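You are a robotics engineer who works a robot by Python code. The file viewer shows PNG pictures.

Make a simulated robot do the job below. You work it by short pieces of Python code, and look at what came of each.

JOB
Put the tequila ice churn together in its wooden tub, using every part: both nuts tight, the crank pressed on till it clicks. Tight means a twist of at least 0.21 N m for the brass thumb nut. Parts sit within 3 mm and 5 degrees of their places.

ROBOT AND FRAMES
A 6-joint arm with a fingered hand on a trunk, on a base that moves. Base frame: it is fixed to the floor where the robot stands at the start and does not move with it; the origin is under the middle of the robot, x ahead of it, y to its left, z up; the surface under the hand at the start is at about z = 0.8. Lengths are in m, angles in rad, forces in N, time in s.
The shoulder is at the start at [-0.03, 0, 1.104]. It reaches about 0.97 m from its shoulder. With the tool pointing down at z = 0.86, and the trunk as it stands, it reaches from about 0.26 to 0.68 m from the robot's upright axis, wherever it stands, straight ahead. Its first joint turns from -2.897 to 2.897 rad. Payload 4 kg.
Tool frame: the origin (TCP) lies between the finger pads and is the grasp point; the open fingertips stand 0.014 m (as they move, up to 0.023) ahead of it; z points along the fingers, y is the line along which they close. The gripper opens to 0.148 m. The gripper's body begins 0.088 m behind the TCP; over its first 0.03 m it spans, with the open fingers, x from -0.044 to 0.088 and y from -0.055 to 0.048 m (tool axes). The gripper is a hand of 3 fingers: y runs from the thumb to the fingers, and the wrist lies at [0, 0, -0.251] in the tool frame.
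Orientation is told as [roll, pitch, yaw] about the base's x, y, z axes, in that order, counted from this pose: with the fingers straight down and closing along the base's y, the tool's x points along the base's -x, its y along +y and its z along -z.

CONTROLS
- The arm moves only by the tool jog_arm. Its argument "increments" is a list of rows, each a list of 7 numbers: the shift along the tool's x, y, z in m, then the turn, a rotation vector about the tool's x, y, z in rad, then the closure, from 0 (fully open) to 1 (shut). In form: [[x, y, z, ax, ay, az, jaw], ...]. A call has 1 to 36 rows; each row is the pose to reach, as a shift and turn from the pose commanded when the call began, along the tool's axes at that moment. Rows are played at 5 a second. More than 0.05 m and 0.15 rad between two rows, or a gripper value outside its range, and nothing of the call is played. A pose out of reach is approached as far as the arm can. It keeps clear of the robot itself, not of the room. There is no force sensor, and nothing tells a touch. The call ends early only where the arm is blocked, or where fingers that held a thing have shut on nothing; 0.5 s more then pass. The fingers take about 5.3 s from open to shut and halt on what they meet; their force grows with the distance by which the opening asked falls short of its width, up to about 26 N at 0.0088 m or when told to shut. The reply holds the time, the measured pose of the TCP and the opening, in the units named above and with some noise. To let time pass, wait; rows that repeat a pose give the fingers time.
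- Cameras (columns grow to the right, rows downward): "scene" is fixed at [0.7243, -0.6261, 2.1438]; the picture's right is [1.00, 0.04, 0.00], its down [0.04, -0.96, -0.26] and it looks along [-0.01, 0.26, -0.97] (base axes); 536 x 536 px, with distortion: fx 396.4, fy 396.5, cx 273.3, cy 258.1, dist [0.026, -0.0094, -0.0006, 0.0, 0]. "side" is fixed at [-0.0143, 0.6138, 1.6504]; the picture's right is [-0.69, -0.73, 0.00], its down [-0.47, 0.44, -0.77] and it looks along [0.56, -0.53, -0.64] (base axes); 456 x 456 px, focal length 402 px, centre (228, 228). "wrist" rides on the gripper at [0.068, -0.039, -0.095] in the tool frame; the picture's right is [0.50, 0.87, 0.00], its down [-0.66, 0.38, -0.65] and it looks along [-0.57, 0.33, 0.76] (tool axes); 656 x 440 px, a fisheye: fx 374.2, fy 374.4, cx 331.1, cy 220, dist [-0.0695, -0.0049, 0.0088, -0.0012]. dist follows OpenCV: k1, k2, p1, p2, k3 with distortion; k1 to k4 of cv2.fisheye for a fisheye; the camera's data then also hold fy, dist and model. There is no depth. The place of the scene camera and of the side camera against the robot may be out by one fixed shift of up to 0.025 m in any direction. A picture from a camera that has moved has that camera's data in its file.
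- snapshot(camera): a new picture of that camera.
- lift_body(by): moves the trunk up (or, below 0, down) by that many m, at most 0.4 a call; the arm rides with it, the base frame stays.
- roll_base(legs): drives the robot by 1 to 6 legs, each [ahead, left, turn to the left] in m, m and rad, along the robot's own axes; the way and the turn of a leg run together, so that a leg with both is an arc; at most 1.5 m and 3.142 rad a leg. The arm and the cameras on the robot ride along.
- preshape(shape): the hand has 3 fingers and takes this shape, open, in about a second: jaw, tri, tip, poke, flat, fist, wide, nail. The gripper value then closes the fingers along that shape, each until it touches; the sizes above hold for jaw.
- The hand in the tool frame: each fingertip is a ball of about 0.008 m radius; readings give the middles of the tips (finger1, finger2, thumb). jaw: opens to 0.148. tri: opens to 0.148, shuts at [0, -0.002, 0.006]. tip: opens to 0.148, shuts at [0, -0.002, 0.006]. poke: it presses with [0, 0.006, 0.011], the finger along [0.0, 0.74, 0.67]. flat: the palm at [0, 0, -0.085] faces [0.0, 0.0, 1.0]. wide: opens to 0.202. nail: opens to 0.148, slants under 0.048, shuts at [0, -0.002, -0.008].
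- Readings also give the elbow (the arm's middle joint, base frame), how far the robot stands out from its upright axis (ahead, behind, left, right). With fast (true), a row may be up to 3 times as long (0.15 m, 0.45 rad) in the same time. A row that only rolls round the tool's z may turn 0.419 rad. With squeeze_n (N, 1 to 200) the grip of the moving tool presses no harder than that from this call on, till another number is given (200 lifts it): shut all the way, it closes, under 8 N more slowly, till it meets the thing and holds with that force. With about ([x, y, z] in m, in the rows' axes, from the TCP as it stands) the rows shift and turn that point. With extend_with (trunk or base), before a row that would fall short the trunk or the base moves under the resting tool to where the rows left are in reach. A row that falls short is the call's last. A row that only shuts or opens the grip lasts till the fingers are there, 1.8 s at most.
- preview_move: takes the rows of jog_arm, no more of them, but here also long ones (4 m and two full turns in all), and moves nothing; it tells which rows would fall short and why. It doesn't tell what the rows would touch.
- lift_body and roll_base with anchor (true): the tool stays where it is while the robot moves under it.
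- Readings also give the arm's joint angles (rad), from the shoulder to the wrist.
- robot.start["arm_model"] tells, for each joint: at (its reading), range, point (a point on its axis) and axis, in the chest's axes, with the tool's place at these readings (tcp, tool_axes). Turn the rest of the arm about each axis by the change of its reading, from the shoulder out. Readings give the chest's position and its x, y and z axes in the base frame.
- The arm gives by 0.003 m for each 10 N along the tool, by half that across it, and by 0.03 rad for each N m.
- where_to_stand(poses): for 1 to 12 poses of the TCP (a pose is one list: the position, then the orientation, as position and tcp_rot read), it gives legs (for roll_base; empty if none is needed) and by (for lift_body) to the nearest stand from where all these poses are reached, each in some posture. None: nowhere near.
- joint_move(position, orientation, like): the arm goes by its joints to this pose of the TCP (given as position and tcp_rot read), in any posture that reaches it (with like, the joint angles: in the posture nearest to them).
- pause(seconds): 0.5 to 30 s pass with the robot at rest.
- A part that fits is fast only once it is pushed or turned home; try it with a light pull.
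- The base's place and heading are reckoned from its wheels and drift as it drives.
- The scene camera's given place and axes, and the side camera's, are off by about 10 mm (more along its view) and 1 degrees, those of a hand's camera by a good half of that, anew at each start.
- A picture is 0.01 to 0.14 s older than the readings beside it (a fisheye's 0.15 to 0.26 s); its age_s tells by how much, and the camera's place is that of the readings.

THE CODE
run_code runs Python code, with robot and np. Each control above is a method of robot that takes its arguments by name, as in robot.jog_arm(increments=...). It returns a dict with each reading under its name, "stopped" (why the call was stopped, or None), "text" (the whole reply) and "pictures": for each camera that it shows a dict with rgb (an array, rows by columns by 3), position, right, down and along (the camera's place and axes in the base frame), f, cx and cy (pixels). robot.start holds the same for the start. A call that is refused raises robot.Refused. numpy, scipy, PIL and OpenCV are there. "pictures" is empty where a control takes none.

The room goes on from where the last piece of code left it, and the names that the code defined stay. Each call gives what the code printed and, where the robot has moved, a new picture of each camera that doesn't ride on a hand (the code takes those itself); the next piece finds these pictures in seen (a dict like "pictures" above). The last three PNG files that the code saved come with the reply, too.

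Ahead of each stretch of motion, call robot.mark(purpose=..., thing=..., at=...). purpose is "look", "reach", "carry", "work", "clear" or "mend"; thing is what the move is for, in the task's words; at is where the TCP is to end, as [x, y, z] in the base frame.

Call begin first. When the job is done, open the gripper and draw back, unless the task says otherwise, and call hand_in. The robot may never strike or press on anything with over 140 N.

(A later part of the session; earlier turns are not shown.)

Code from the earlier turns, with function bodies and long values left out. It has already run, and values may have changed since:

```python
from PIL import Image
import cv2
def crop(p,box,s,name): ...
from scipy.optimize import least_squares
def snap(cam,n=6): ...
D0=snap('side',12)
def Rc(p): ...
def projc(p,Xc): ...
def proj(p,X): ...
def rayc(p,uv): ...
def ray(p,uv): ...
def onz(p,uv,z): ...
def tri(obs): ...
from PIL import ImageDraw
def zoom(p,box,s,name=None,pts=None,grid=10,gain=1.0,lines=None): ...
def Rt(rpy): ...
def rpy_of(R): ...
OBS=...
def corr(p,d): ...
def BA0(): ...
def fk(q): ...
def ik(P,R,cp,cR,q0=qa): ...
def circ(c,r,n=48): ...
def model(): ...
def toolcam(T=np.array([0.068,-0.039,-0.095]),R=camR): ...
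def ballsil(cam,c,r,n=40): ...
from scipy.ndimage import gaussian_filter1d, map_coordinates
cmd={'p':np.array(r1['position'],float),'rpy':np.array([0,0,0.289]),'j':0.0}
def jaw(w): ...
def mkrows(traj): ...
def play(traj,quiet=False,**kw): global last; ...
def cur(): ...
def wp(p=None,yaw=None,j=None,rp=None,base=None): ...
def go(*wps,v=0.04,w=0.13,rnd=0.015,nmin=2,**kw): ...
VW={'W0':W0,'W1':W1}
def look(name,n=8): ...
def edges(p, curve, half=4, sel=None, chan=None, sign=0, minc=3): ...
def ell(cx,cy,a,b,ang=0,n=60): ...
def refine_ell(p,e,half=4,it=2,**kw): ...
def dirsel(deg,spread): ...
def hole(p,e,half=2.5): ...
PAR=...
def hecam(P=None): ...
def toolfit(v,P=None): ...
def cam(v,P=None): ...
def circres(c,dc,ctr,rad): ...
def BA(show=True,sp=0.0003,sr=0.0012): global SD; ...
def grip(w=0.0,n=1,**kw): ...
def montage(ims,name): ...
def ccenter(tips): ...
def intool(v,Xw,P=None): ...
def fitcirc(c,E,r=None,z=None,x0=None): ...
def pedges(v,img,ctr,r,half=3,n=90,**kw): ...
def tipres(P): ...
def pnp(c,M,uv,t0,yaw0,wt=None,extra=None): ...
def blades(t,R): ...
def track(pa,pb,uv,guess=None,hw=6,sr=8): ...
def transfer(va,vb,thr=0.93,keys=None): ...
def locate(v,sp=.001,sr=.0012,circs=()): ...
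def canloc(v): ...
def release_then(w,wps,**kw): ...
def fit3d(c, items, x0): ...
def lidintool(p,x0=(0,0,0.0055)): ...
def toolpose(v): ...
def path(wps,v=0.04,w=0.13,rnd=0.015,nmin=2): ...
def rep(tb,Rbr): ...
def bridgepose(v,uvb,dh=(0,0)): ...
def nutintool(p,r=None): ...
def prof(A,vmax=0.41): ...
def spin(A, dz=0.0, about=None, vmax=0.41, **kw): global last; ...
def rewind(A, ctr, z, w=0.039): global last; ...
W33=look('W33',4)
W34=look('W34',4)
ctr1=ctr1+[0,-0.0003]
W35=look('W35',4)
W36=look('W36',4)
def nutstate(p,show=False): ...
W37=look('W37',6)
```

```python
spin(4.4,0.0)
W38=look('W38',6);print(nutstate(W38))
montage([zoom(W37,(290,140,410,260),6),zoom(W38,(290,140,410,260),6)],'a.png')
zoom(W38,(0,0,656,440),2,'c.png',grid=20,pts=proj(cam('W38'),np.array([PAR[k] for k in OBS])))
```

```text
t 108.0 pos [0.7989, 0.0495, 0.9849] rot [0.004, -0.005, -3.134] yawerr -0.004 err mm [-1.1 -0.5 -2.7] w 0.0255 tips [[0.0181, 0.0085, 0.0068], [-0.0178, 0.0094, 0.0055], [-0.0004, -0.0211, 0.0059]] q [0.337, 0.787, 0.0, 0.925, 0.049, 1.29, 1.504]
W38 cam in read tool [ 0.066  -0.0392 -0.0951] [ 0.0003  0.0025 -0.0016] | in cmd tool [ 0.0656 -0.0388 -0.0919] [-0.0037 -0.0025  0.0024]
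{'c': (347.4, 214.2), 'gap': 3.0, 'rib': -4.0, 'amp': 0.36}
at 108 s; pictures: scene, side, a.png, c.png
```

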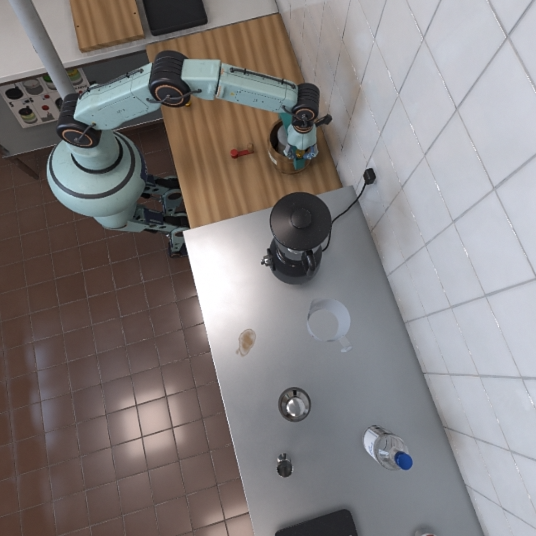

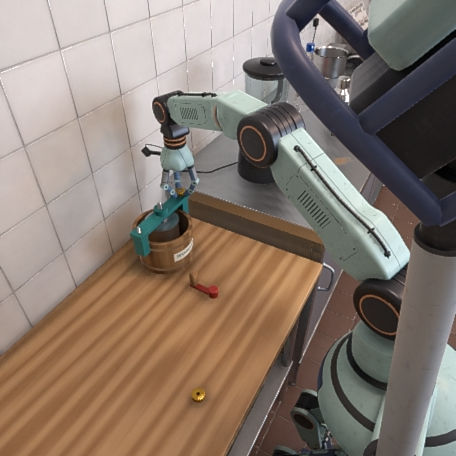

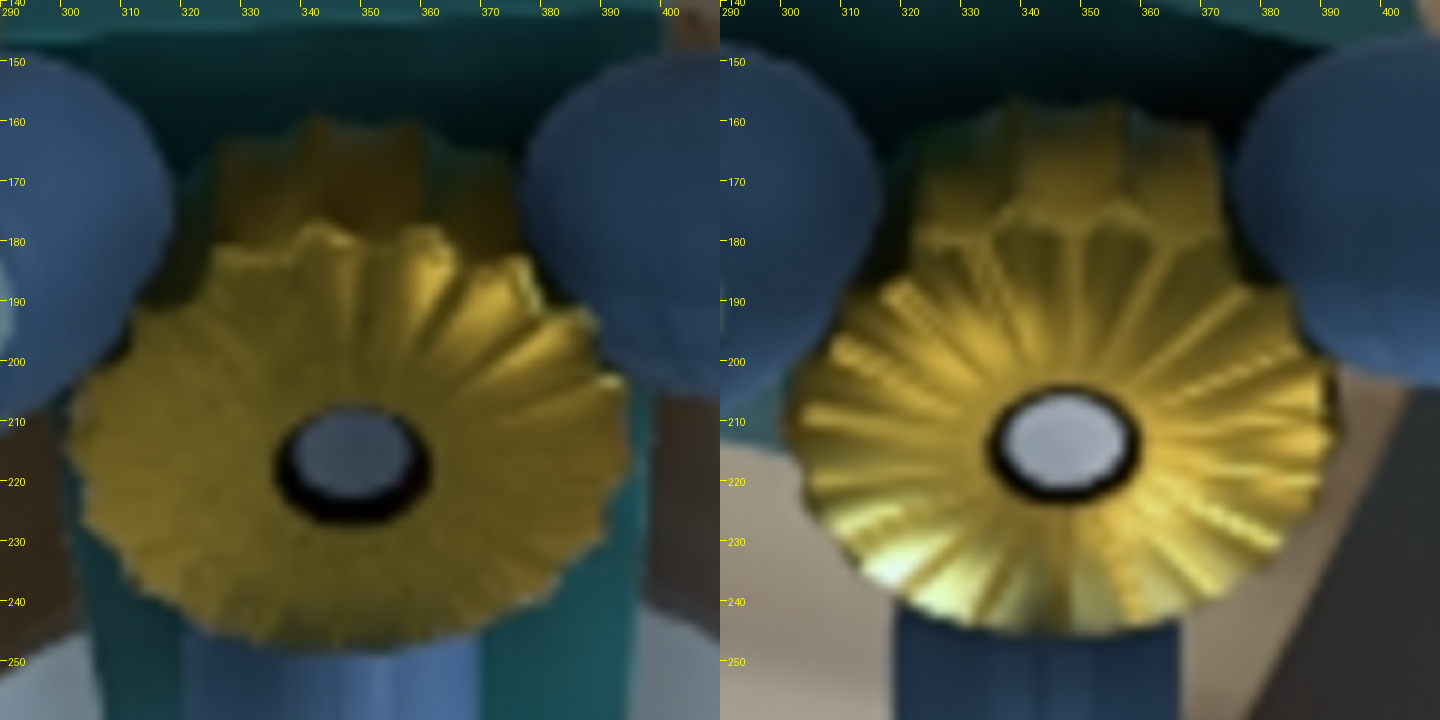

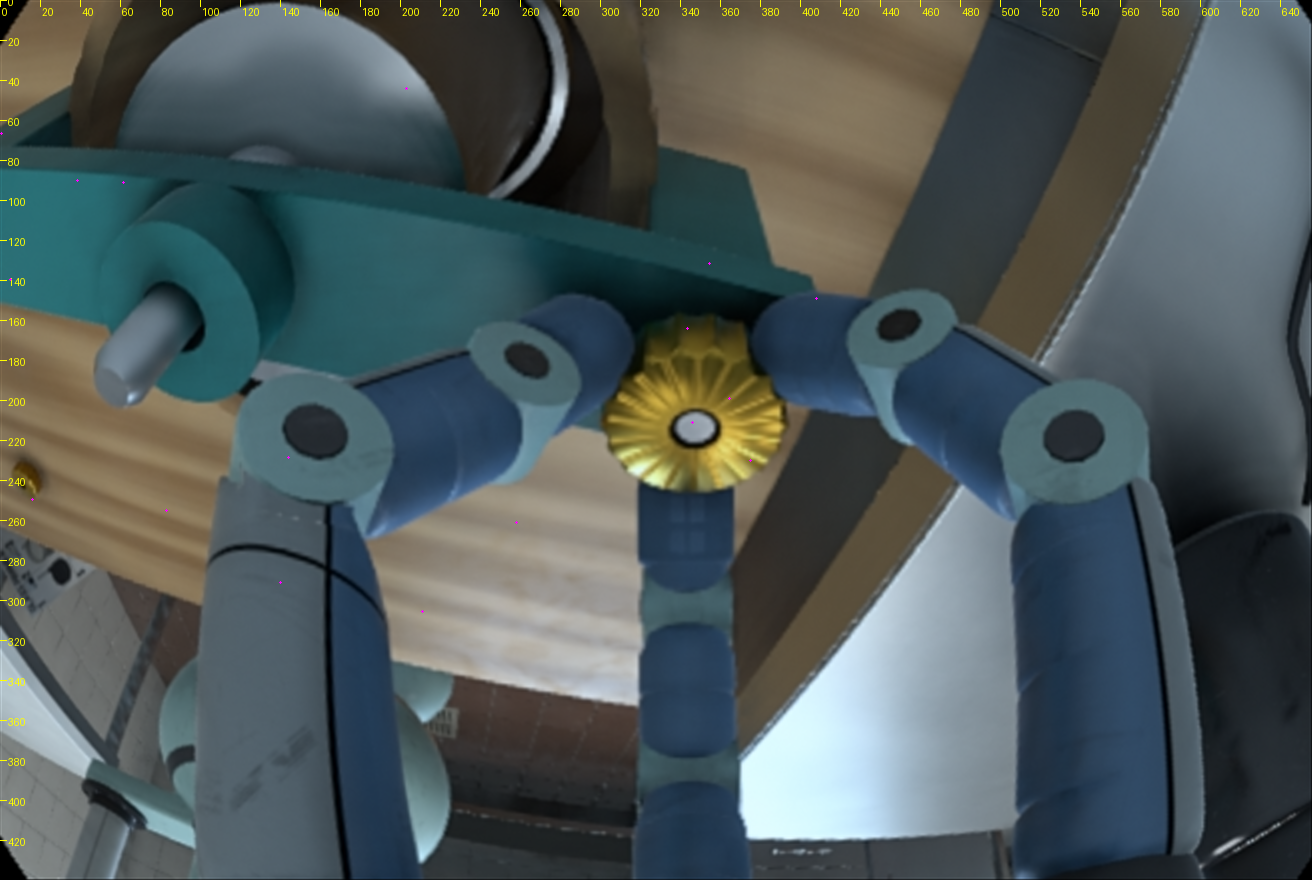

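```python
Sref=snap('scene',4);Dref=snap('side',4)
def f2x(p):
    img=np.asarray(p['rgb'],float); xs=np.arange(305,385,.1); out=[]
    for y in (270,340):
        v=np.mean([[map_coordinates(img[...,k],[0*xs+yy,xs],order=1) for k in range(3)] for yy in range(y-6,y+7,2)],0)
        g=np.linalg.norm(gaussian_filter1d(v,8,axis=1,order=1),axis=0); a=xs[:300][g[:300].argmax()]; b=xs[480:][g[480:].argmax()]; out.append(round((a+b)/2,1))
    return out
def tubshift(pt=(141,243)):
    D=snap('side',2); u,s=track(Dref,D,pt,hw=9,sr=10); return (u-pt).round(2),round(s,2)
print(f2x(W37),f2x(W38),track(D0,Dref,(143,251),hw=6),track(D0,Dref,(183,250),hw=7))
grip(0,squeeze_n=200)
W39=look('W39',6);print(nutstate(W39),f2x(W39))
spin(0.26,0.0,vmax=0.1)
W40=look('W40',6);print(nutstate(W40),f2x(W40),tubshift())
montage([zoom(W39,(280,135,415,300),5),zoom(W40,(280,135,415,300),5)],'a.png')
```

```text
[np.float64(339.2), np.float64(344.4)] [np.float64(342.6), np.float64(343.6)] (array([142.988 , 250.7536]), 0.9789992570877075) (array([183.0006, 250.0136]), 0.9980304837226868)
t 108.6 pos [0.7981, 0.0498, 0.9847] rot [0.004, -0.005, -3.132] err mm [-1.9 -0.2 -2.9] w 0.0254 tips [[0.0174, 0.0093, 0.0046], [-0.0156, 0.008, 0.0048], [0.0002, -0.0189, 0.0048]] q [0.335, 0.787, 0.0, 0.927, 0.049, 1.288, 1.504] chest [0.1057, 0.0656, 1.1085]
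W39 cam in read tool [ 0.0654 -0.0396 -0.0948] [ 0.0017  0.0009 -0.0011] | in cmd tool [ 0.0641 -0.0396 -0.0914] [-0.0023 -0.0041  0.0009]
{'c': (347.7, 215.2), 'gap': 4.1, 'rib': -2.8, 'amp': 0.29} [np.float64(342.0), np.float64(343.2)]
t 109.7 pos [0.7982, 0.0502, 0.9847] rot [0.002, 0.0, 2.893] yawerr -0.0 err mm [-1.8  0.2 -2.9] w 0.0252 tips [[0.0174, 0.0093, 0.0046], [-0.0156, 0.008, 0.0048], [0.0002, -0.0189, 0.0048]] q [0.335, 0.784, 0.0, 0.934, 0.051, 1.281, 1.765]
W40 cam in read tool [ 0.0666 -0.0395 -0.0948] [ 0.0019  0.0006 -0.0004] | in cmd tool [ 0.0648 -0.0394 -0.0918] [-0.0001  0.0006 -0.0002]
{'c': (349.4, 215.9), 'gap': 3.0, 'rib': -0.2, 'amp': 0.45} [np.float64(342.3), np.float64(343.0)] (array([0.02, 0.06]), 1.0)
at 110 s; pictures: scene, side, a.png
```

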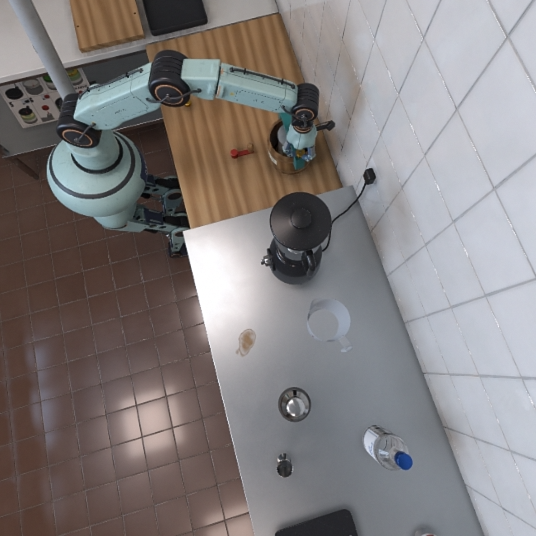

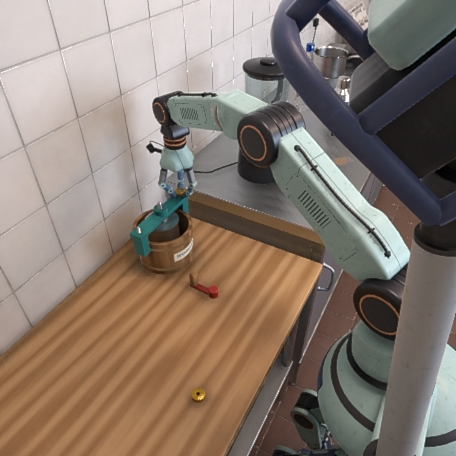

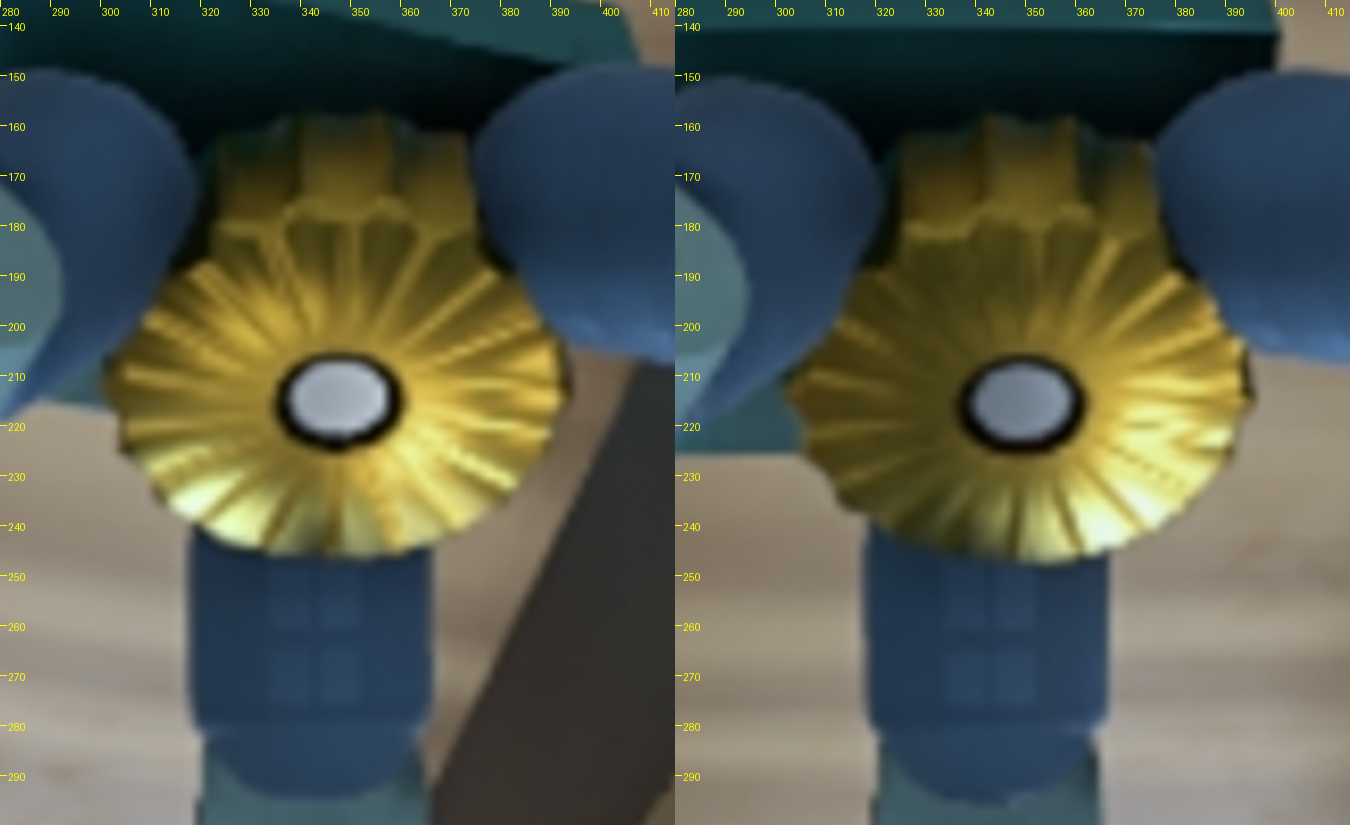

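```python
def unwrap(p,zt=0.0):
    img=np.asarray(p['rgb'],'float32'); h=hecam(); cx,cy=nutstate(p)['c']; ctr=onz(h,[(cx,cy+.2)],zt)[0]
    a=np.radians(np.arange(-85,25.1,0.125)); zz=np.arange(0.016,-0.004,-.00015)
    A,Z=np.meshgrid(a,zz); uv=proj(h,ctr+np.c_[.0148*np.cos(A).ravel(),.0148*np.sin(A).ravel(),Z.ravel()]).astype('float32')
    o=cv2.remap(img,uv[:,0].reshape(A.shape),uv[:,1].reshape(A.shape),cv2.INTER_CUBIC); o=np.clip(o*90/o[30:90,250:630,:2].mean(),0,255)
    im=Image.fromarray(o.astype('uint8'));d=ImageDraw.Draw(im)
    for t in range(-50,51,10): x=(t+55)*8; d.line([(x,0),(x,8)],fill='white'); d.text((x+2,0),str(t),fill='white')
    return im
def stack(vs,name):
    ims=[unwrap(VW[v]) for v in vs]; im=Image.new('RGB',(ims[0].width,sum(i.height for i in ims)))
    for k,i in enumerate(ims): ImageDraw.Draw(i).text((2,20),vs[k],fill='white'); im.paste(i,(0,k*i.height))
    im.save(name)
spin(1.17,0.0,vmax=0.3,squeeze_n=5)
W41=look('W41',6);print(nutstate(W41),f2x(W41),tubshift())
stack(['W35','W36','W37','W38','W39','W40','W41'],'b.png')
montage([zoom(W40,(280,135,415,300),5),zoom(W41,(280,135,415,300),5)],'a.png')
```

```text
t 111.4 pos [0.799, 0.0502, 0.9855] rot [0.002, 0.0, 1.719] yawerr -0.004 err mm [-1.   0.2 -2.1] w 0.0253 tips [[0.0169, 0.0087, 0.0053], [-0.0181, 0.0092, 0.0066], [0.0003, -0.0209, 0.0062]] q [0.337, 0.784, 0.0, 0.93, 0.054, 1.285, 2.934]
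W41 cam in read tool [ 0.0676 -0.0366 -0.0943] [ 0.0021  0.0013 -0.    ] | in cmd tool [ 0.0674 -0.0356 -0.0921] [0.0001 0.0013 0.0042]
{'c': (347.9, 215.2), 'gap': 2.85, 'rib': -2.6, 'amp': 0.25} [np.float64(344.5), np.float64(344.9)] (array([0.02, 0.06]), 1.0)
at 111 s; pictures: scene, side, b.png, a.png
```

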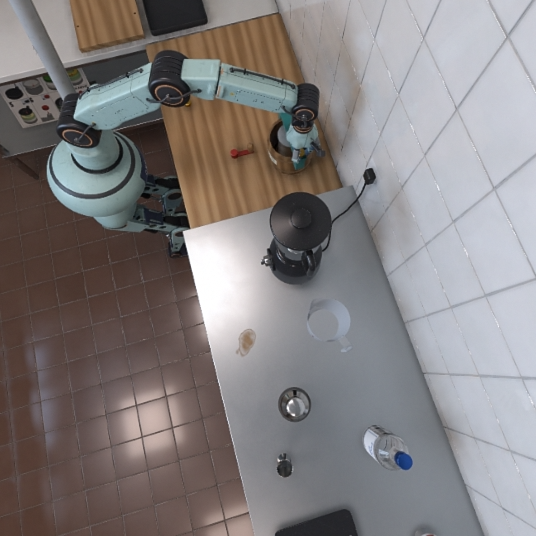

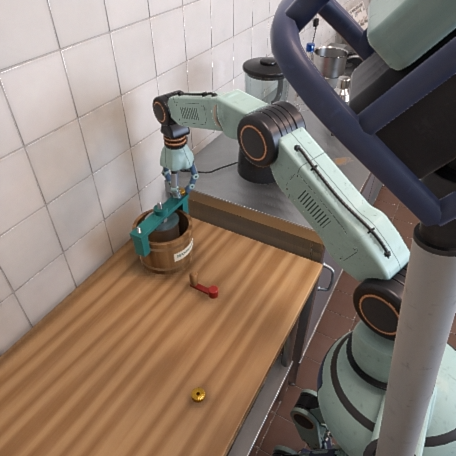

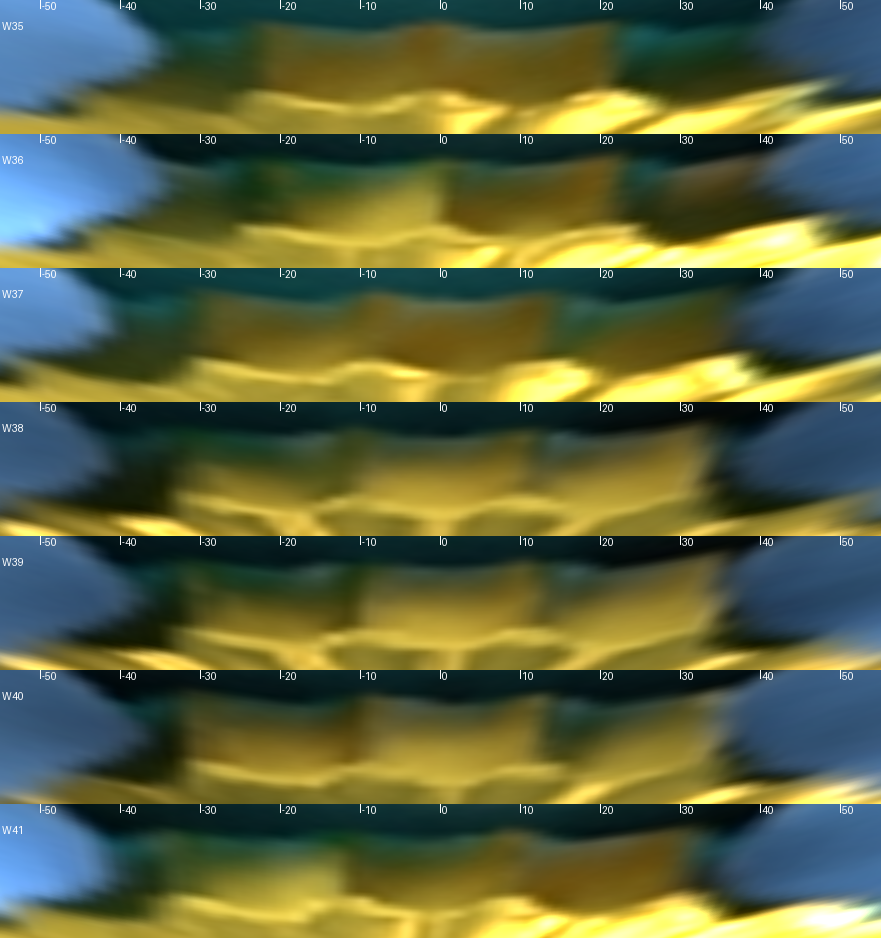

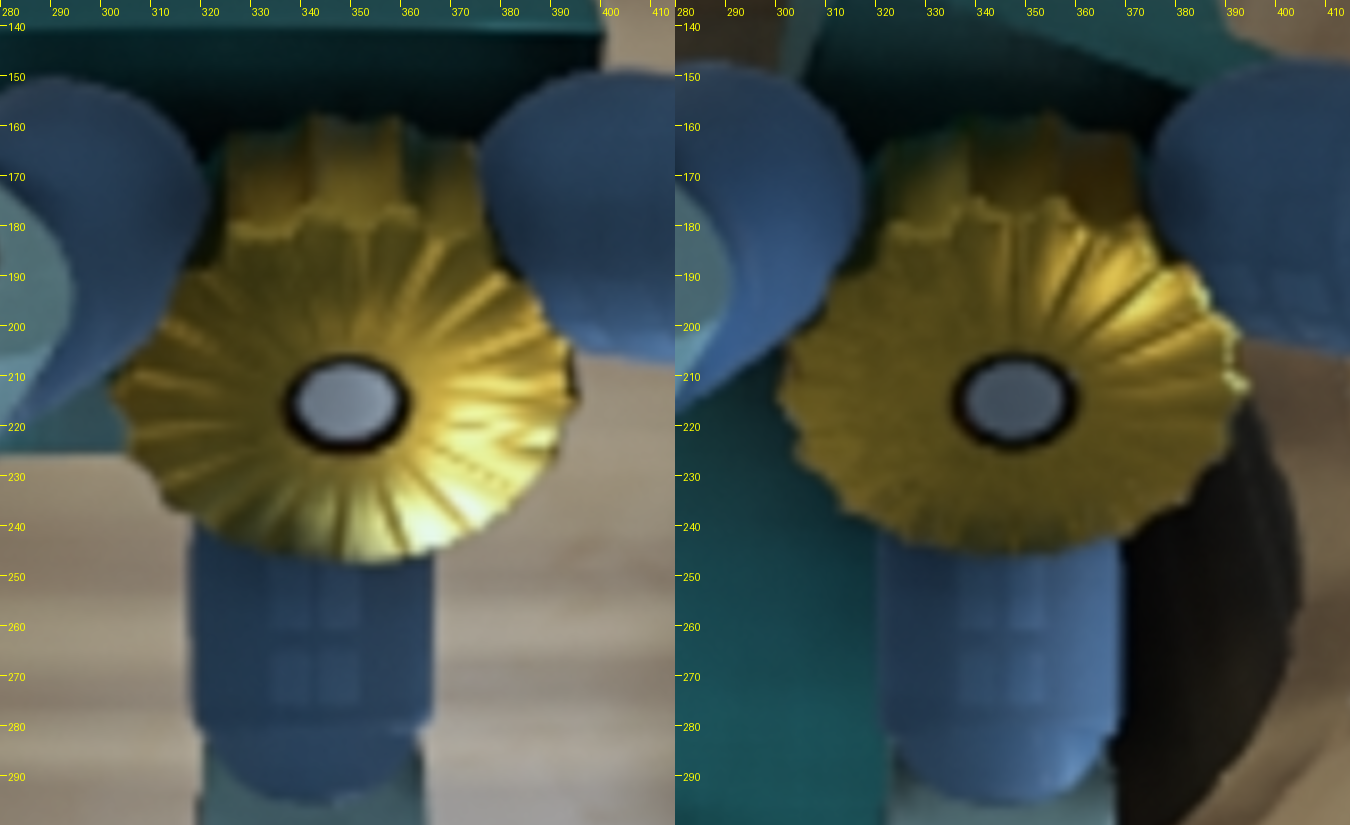

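```python
def studoff(p):
    s=nutstate(p); cx,cy=s['c']; E,e=refine_ell(p,(cx,cy,9.8,7.5),2.2,it=2,chan=(0,0,1),sign=-1,minc=1.5)
    Eh=edges(p,ell(cx,cy,13.2,10.2),2,sel=lambda q,n:n[1]<0.5,chan=(1,1,-1),sign=1)
    f=least_squares(lambda x:np.hypot((Eh[:,0]-x[0])/13.2,(Eh[:,1]-x[1])/10.2)-x[2],[cx,cy,1]).x
    return np.round(np.array(e[:2])-f[:2],2)
for v in ('W37','W38','W39','W40','W41'): print(v,studoff(VW[v]))
rewind(5.83,ctr1,0.9878)
grip(0,squeeze_n=5)
W42=look('W42',6);print(nutstate(W42),f2x(W42),studoff(W42))
spin(4.12,0.0)
W43=look('W43',6);print(nutstate(W43),f2x(W43),studoff(W43),tubshift())
stack(['W41','W42','W43'],'b.png')
montage([zoom(W42,(270,135,425,300),4.5),zoom(W43,(270,135,425,300),4.5)],'a.png')
```

```text
W37 [-0.1  -1.85]
W38 [ 0.04 -0.46]
W39 [-0.1  -0.53]
W40 [-0.07 -0.35]
W41 [-0.06 -0.19]
t 115.9 pos [0.7999, 0.0491, 0.987] rot [0.003, 0.001, 1.268] err mm [-0.1 -0.9 -0.8] w 0.0384 q [0.339, 0.785, 0.0, 0.927, 0.052, 1.288, -2.899]
t 117.2 pos [0.7996, 0.0493, 0.9871] rot [-0.001, -0.001, 1.268] err mm [-0.4 -0.7 -0.7] w 0.0248 tips [[0.0175, 0.0097, 0.0063], [-0.0176, 0.0118, 0.0063], [-0.0001, -0.0198, 0.0059]] q [0.339, 0.784, 0.0, 0.932, 0.054, 1.285, -2.899] chest [0.1055, 0.0653, 1.1085]
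W42 cam in read tool [ 0.0677 -0.0364 -0.0933] [ 0.0003 -0.0006 -0.0002] | in cmd tool [ 0.0686 -0.036  -0.0926] [ 0.0013 -0.0016  0.0018]
{'c': (345.5, 213.9), 'gap': 2.95, 'rib': -7.7, 'amp': 0.26} [np.float64(338.9), np.float64(344.3)] [ 0.06 -0.15]
t 120.1 pos [0.7987, 0.0494, 0.9855] rot [-0.004, 0.0, -2.847] yawerr 0.003 err mm [-1.3 -0.6 -2.3] w 0.0251 tips [[0.017, 0.0108, 0.0056], [-0.0178, 0.0084, 0.0058], [0.0, -0.021, 0.0057]] q [0.34, 0.785, 0.0, 0.925, 0.056, 1.29, 1.215]
W43 cam in read tool [ 0.0652 -0.0391 -0.0957] [-0.0013 -0.0009  0.0016] | in cmd tool [ 0.0637 -0.0387 -0.0936] [ 0.0027 -0.0009 -0.0014]
{'c': (347.1, 208.5), 'gap': 2.75, 'rib': 9.5, 'amp': 0.45} [np.float64(342.0), np.float64(342.5)] [-0.    0.24] (array([0.02, 0.06]), 1.0)
at 120 s; pictures: scene, side, b.png, a.png
```

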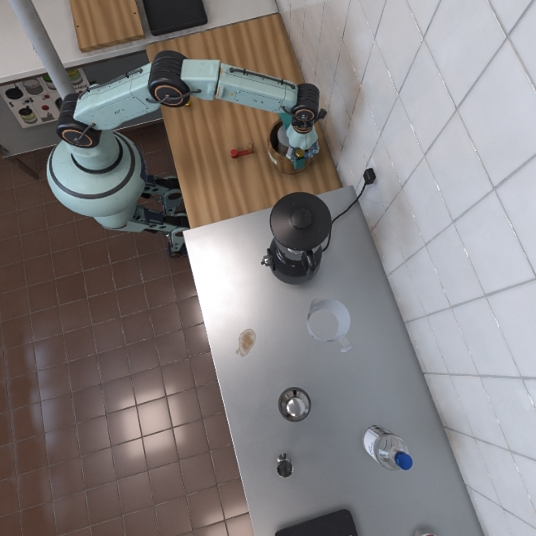

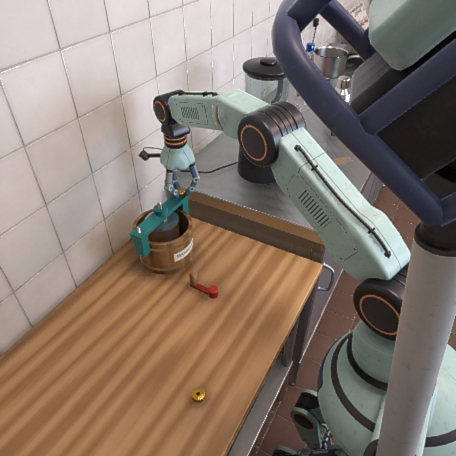

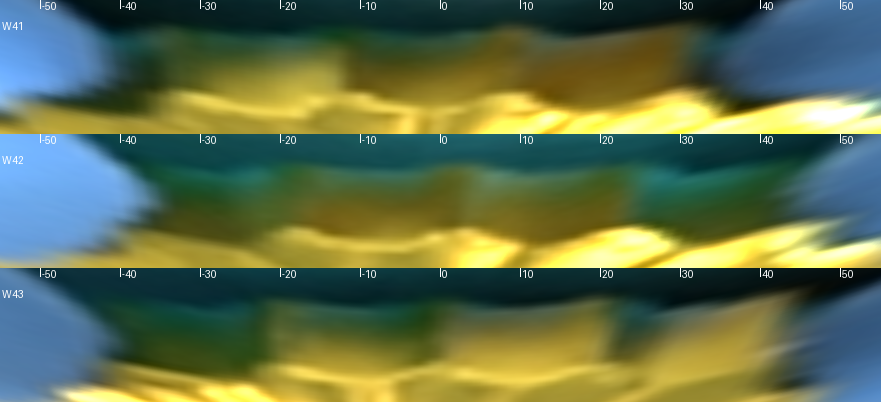

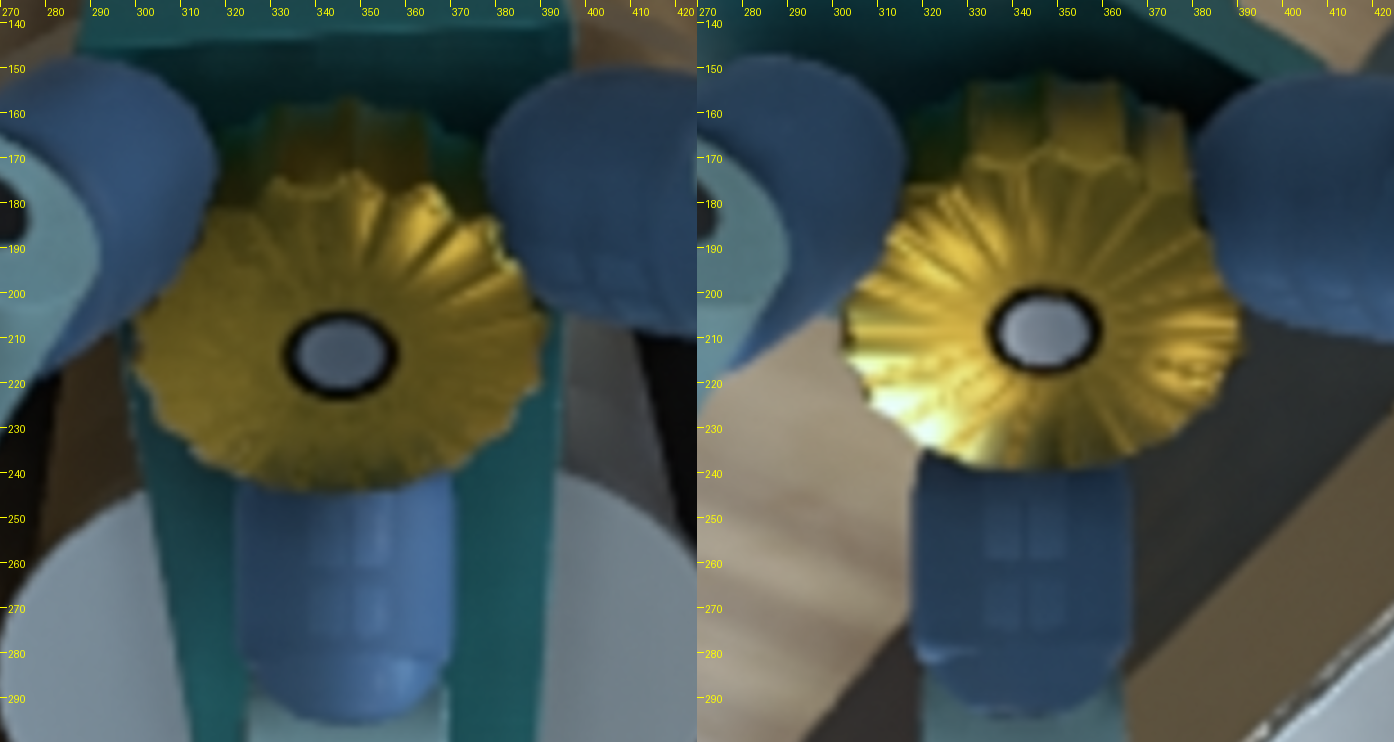

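```python
play([wp(cmd['p']-[0,0,0.001]),wp(cmd['p']-[0,0,0.001])],squeeze_n=200)
W44=look('W44',6);print(nutstate(W44),f2x(W44),studoff(W44))
spin(0.28,0.0,vmax=0.1)
W45=look('W45',6);print(nutstate(W45),f2x(W45),studoff(W45),tubshift())
stack(['W43','W44','W45'],'b.png')
montage([zoom(W44,(240,135,455,320),3.2),zoom(W45,(240,135,455,320),3.2)],'a.png')
```

```text
t 120.9 pos [0.7969, 0.0489, 0.9861] rot [-0.004, 0.0, -2.844] err mm [-3.1 -1.1 -0.7] w 0.0252 tips [[0.0158, 0.0093, 0.0047], [-0.0156, 0.0073, 0.0052], [0.0, -0.0187, 0.0046]] q [0.339, 0.787, 0.0, 0.927, 0.056, 1.288, 1.213] chest [0.1051, 0.0653, 1.1084]
W44 cam in read tool [ 0.0688 -0.0402 -0.0942] [-0.0021  0.0003  0.0008] | in cmd tool [ 0.0653 -0.04   -0.0937] [ 0.0019  0.0002 -0.0052]
{'c': (348.3, 210.3), 'gap': 2.85, 'rib': 9.8, 'amp': 0.36} [np.float64(340.9), np.float64(341.4)] [-0.07  0.36]
t 122.4 pos [0.7947, 0.0507, 0.9866] rot [-0.004, -0.006, -3.12] yawerr 0.01 err mm [-5.3  0.7 -0.2] w 0.0252 tips [[0.0195, 0.008, 0.0041], [-0.0141, 0.0087, 0.0047], [0.0, -0.0187, 0.0046]] q [0.339, 0.785, 0.0, 0.93, 0.056, 1.292, 1.489]
W45 cam in read tool [ 0.0678 -0.0384 -0.0931] [ 0.0002 -0.0002  0.001 ] | in cmd tool [ 0.0627 -0.0395 -0.0926] [ 0.0042 -0.0062 -0.009 ]
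{'c': (350.5, 207.5), 'gap': 2.1, 'rib': -0.4, 'amp': 0.46} [np.float64(349.0), np.float64(348.7)] [0.08 0.4 ] (array([0.02, 0.07]), 1.0)
at 122 s; pictures: scene, side, b.png, a.png
```

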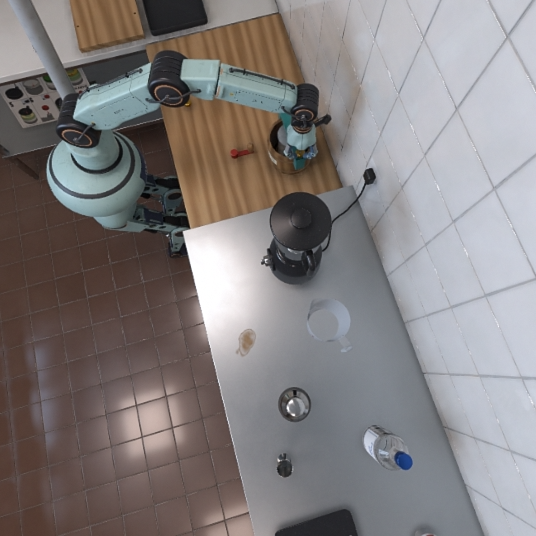

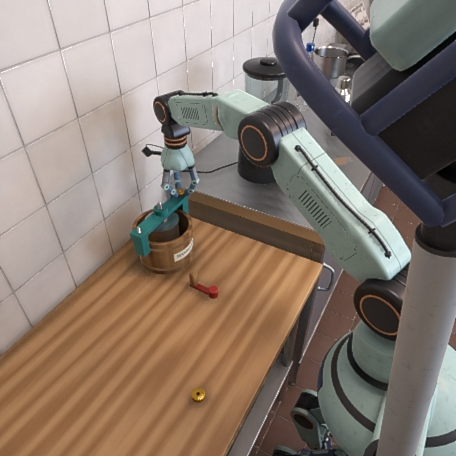

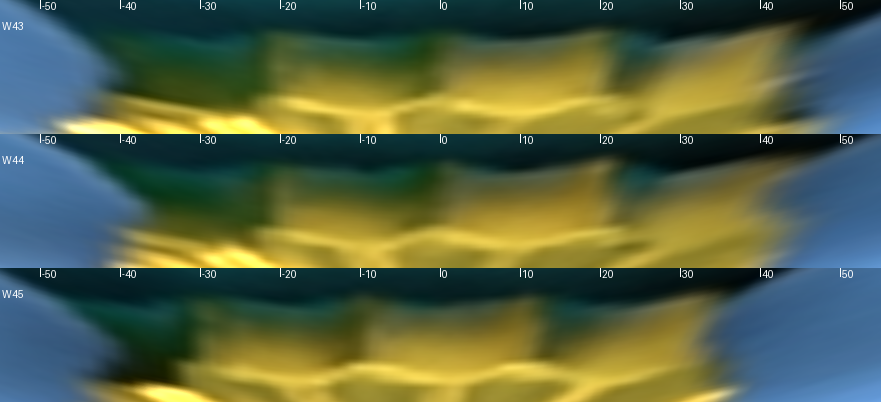

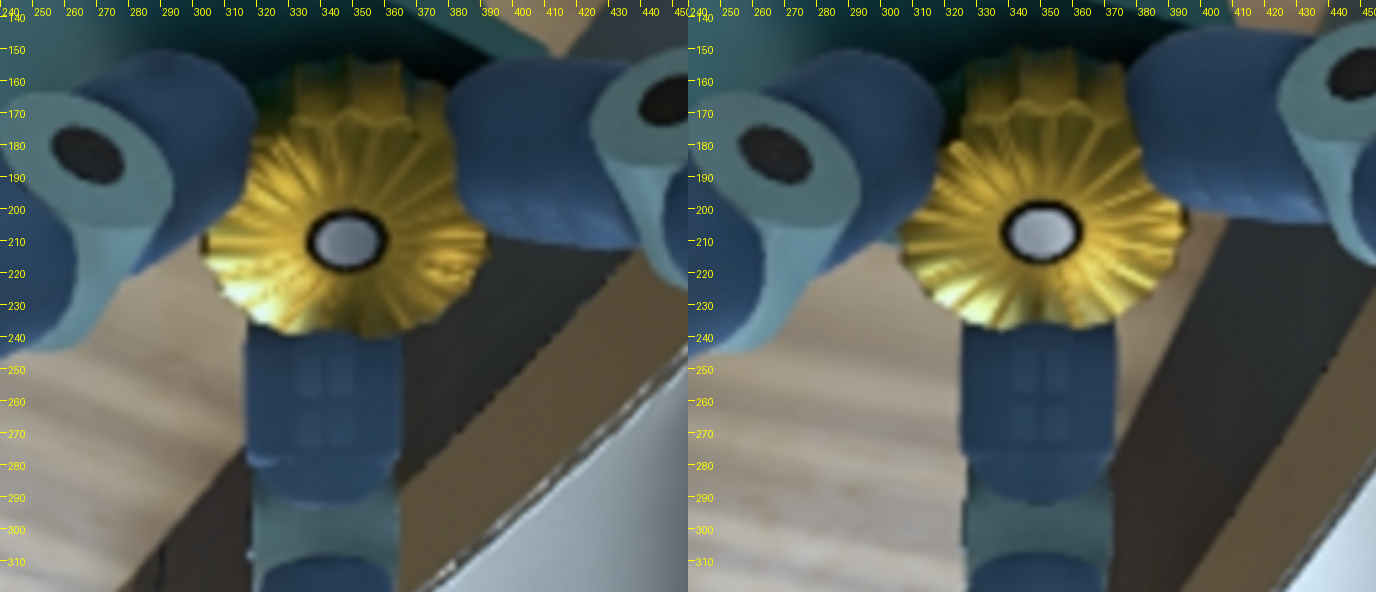

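```python
spin(0.30,0.0,vmax=0.1)
W46=look('W46',6);print(nutstate(W46),f2x(W46),studoff(W46),tubshift())
stack(['W44','W45','W46'],'b.png')
montage([zoom(W45,(240,135,455,320),3.2),zoom(W46,(240,135,455,320),3.2)],'a.png')
```

```text
t 123.9 pos [0.7957, 0.0508, 0.9871] rot [0.002, -0.003, 2.863] yawerr 0.01 err mm [-4.3  0.8  0.3] w 0.0252 tips [[0.0202, 0.0077, 0.0053], [-0.0128, 0.01, 0.0056], [0.0, -0.0187, 0.0046]] q [0.335, 0.78, 0.0, 0.939, 0.052, 1.283, 1.791]
W46 cam in read tool [ 0.0674 -0.0398 -0.0922] [ 0.0021  0.0022 -0.0011] | in cmd tool [ 0.063  -0.0402 -0.0922] [ 0.0001 -0.0008 -0.011 ]
{'c': (352.7, 206.8), 'gap': 2.95, 'rib': -5.3, 'amp': 0.43} [np.float64(352.6), np.float64(350.9)] [-0.   0.5] (array([0.02, 0.08]), 1.0)
at 124 s; pictures: scene, side, b.png, a.png
```

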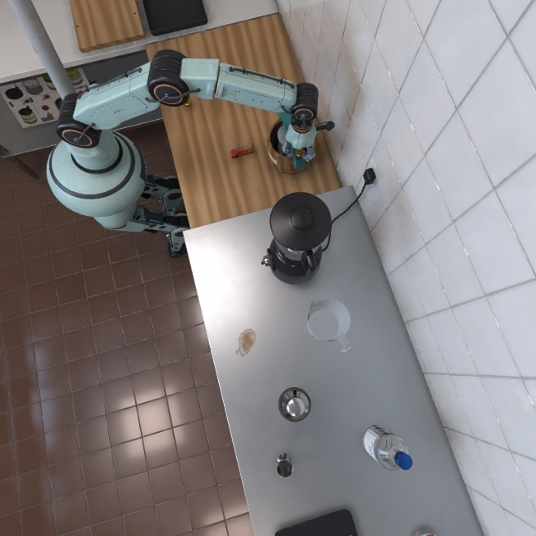

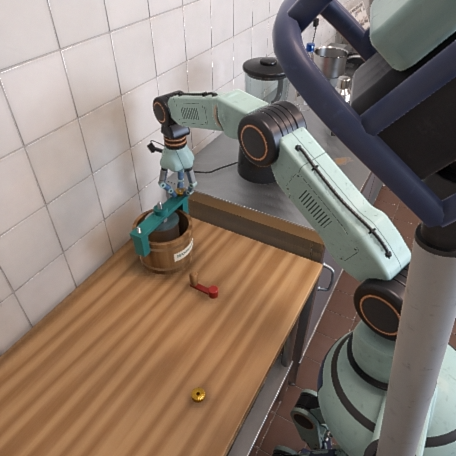

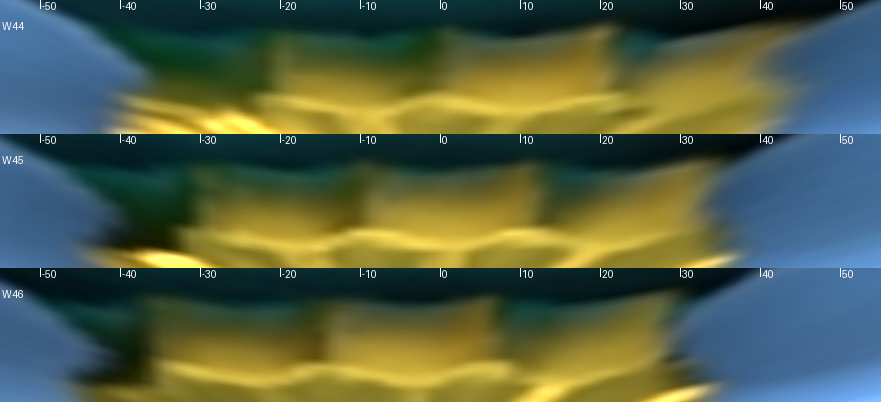

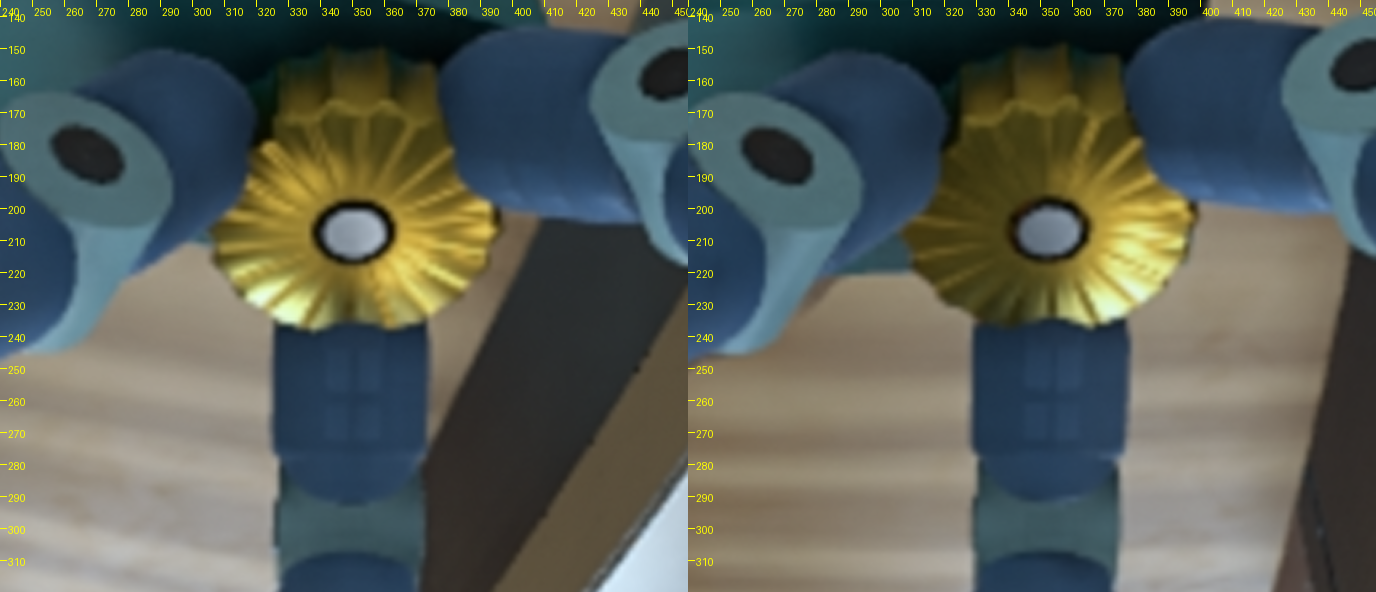

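```python
spin(0.30,0.0,vmax=0.1)
W47=look('W47',6);print(nutstate(W47),f2x(W47),studoff(W47),tubshift())
stack(['W45','W46','W47'],'b.png')
montage([zoom(W46,(240,135,455,320),3.2),zoom(W47,(240,135,455,320),3.2)],'a.png')
```

```text
t 125.4 pos [0.8005, 0.0499, 0.9872] rot [0.001, -0.005, 2.563] yawerr 0.01 err mm [ 0.5 -0.1  0.4] w 0.0248 tips [[0.0172, 0.0051, 0.0051], [-0.0138, 0.0133, 0.006], [0.0008, -0.0175, 0.0061]] q [0.339, 0.791, 0.0, 0.918, 0.054, 1.293, 2.091]
W47 cam in read tool [ 0.0654 -0.0388 -0.0934] [0.0018 0.0019 0.0009] | in cmd tool [ 0.066  -0.0397 -0.0934] [ 0.0008 -0.0031 -0.0089]
{'c': (346.7, 215.2), 'gap': 2.15, 'rib': 1.4, 'amp': 0.41} [np.float64(355.0), np.float64(352.7)] [-0.26  0.46] (array([0.02, 0.07]), 1.0)
at 125 s; pictures: scene, side, b.png, a.png
```

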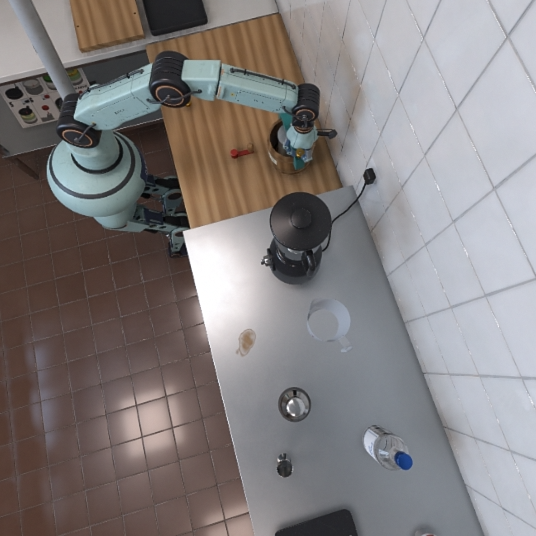

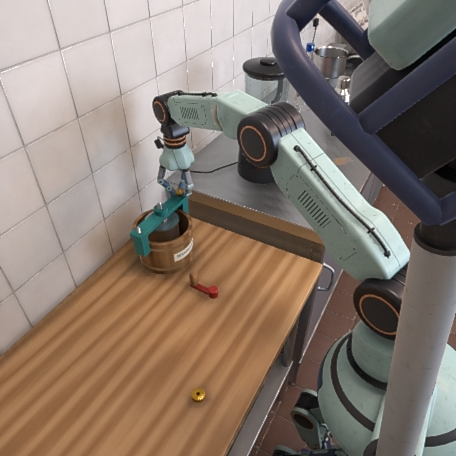

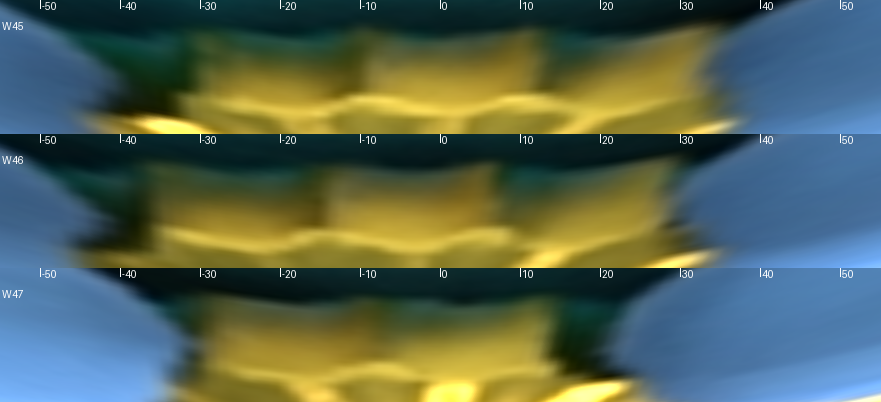

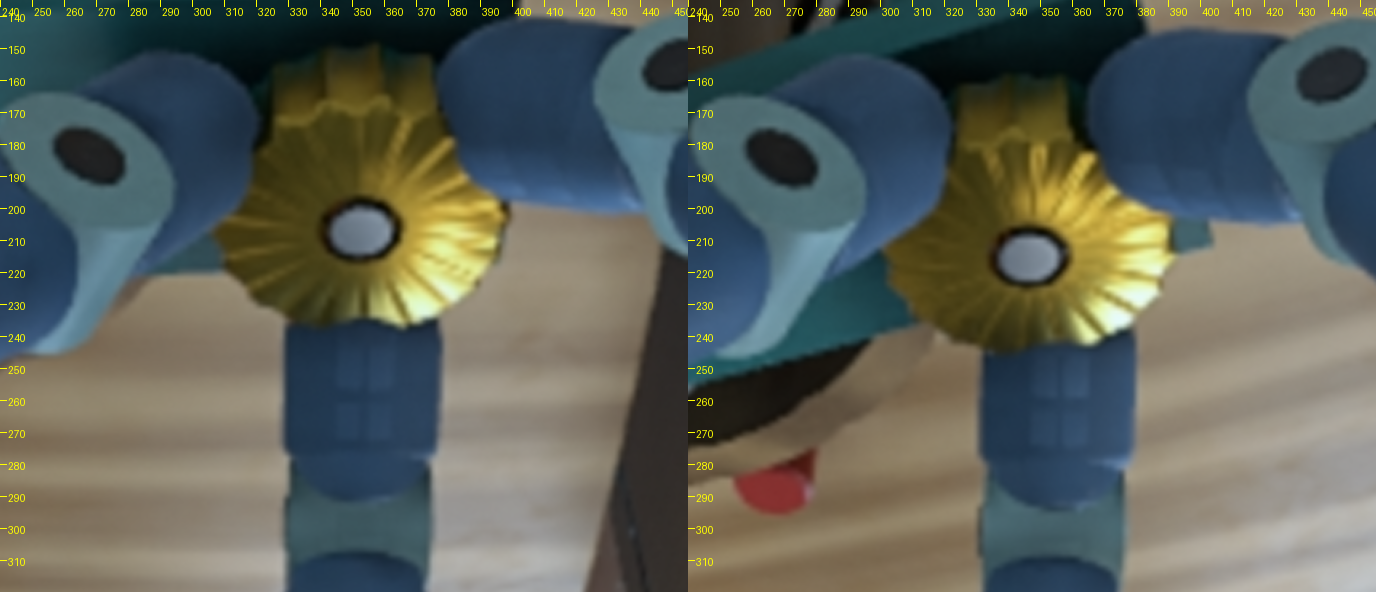

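```python
n=PAR['nutB']; y0=cmd['rpy'][2]; print(y0)
robot.mark(purpose="clear",thing="first thumb nut",at=list(cmd['p']))
grip(0.044)
W48=look('W48',6);print(nutstate(W48),f2x(W48),studoff(W48))
T=path([wp([*ctr1,1.02],y0+0.25,jaw(0.046)),wp([0.77,0.07,1.042],y0+0.5),wp([0.66,0.15,1.025],y0+1.15),wp([n[0]+.015,n[1]-.012,0.90],-0.92,jaw(0.05)),wp([n[0],n[1],0.855],-0.75,jaw(0.05))],rnd=0.012,w=0.142)
pv=robot.preview_move(increments=mkrows(np.vstack([T,wp([n[0],n[1],0.815],-0.75)])))['text'];print(len(T),pv)
if pv.startswith('every'):
    robot.mark(purpose="reach",thing="second thumb nut",at=[n[0],n[1],0.815])
    play(T)
    W49=look('W49')
    zoom(W49,(0,0,656,440),2,'c.png',grid=20,pts=proj(cam('W49'),np.array([PAR[k] for k in OBS])))
stack(['W47','W48'],'b.png')
```

```text
-3.7300000000000004
t 126.6 pos [0.7994, 0.0502, 0.984] rot [0.0, -0.004, 2.555] err mm [-0.6  0.2 -2.8] w 0.0438 tips [[0.0255, 0.015, 0.0063], [-0.0254, 0.0153, 0.0058], [-0.0001, -0.0307, 0.0057]] q [0.339, 0.787, 0.0, 0.927, 0.054, 1.288, 2.098] chest [0.1055, 0.0641, 1.1089]
W48 cam in read tool [ 0.0654 -0.0369 -0.0965] [-0.0008  0.0013  0.0016] | in cmd tool [ 0.0652 -0.0368 -0.0934] [-0.0008 -0.0027 -0.0002]
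{'c': (346.0, 214.2), 'gap': 2.7, 'rib': 0.5, 'amp': 0.61} [np.float64(347.2), np.float64(346.4)] [0.08 0.14]
25 every row is in reach
fingertips at the last pose, as now bent (base frame): [[0.357, 0.391, 0.808], [0.395, 0.356, 0.808], [0.345, 0.34, 0.808]]
t 132.0 pos [0.3648, 0.3621, 0.8544] rot [0.002, 0.0, -0.751] err mm [-1.8 -0.5 -0.6] w 0.0485 tips [[0.028, 0.0161, 0.0055], [-0.0285, 0.0172, 0.0056], [0.0, -0.0328, 0.0067]] q [-0.614, 0.375, 0.0, 2.285, -0.243, 0.365, 0.305] chest [0.1055, 0.0641, 1.1089]
W49 cam in read tool [ 0.0683 -0.0408 -0.0934] [-0.0016 -0.0003 -0.0019] | in cmd tool [ 0.0693 -0.0425 -0.0927] [-0.0036 -0.0003 -0.0009]
at 132 s; pictures: scene, side, c.png, b.png
```

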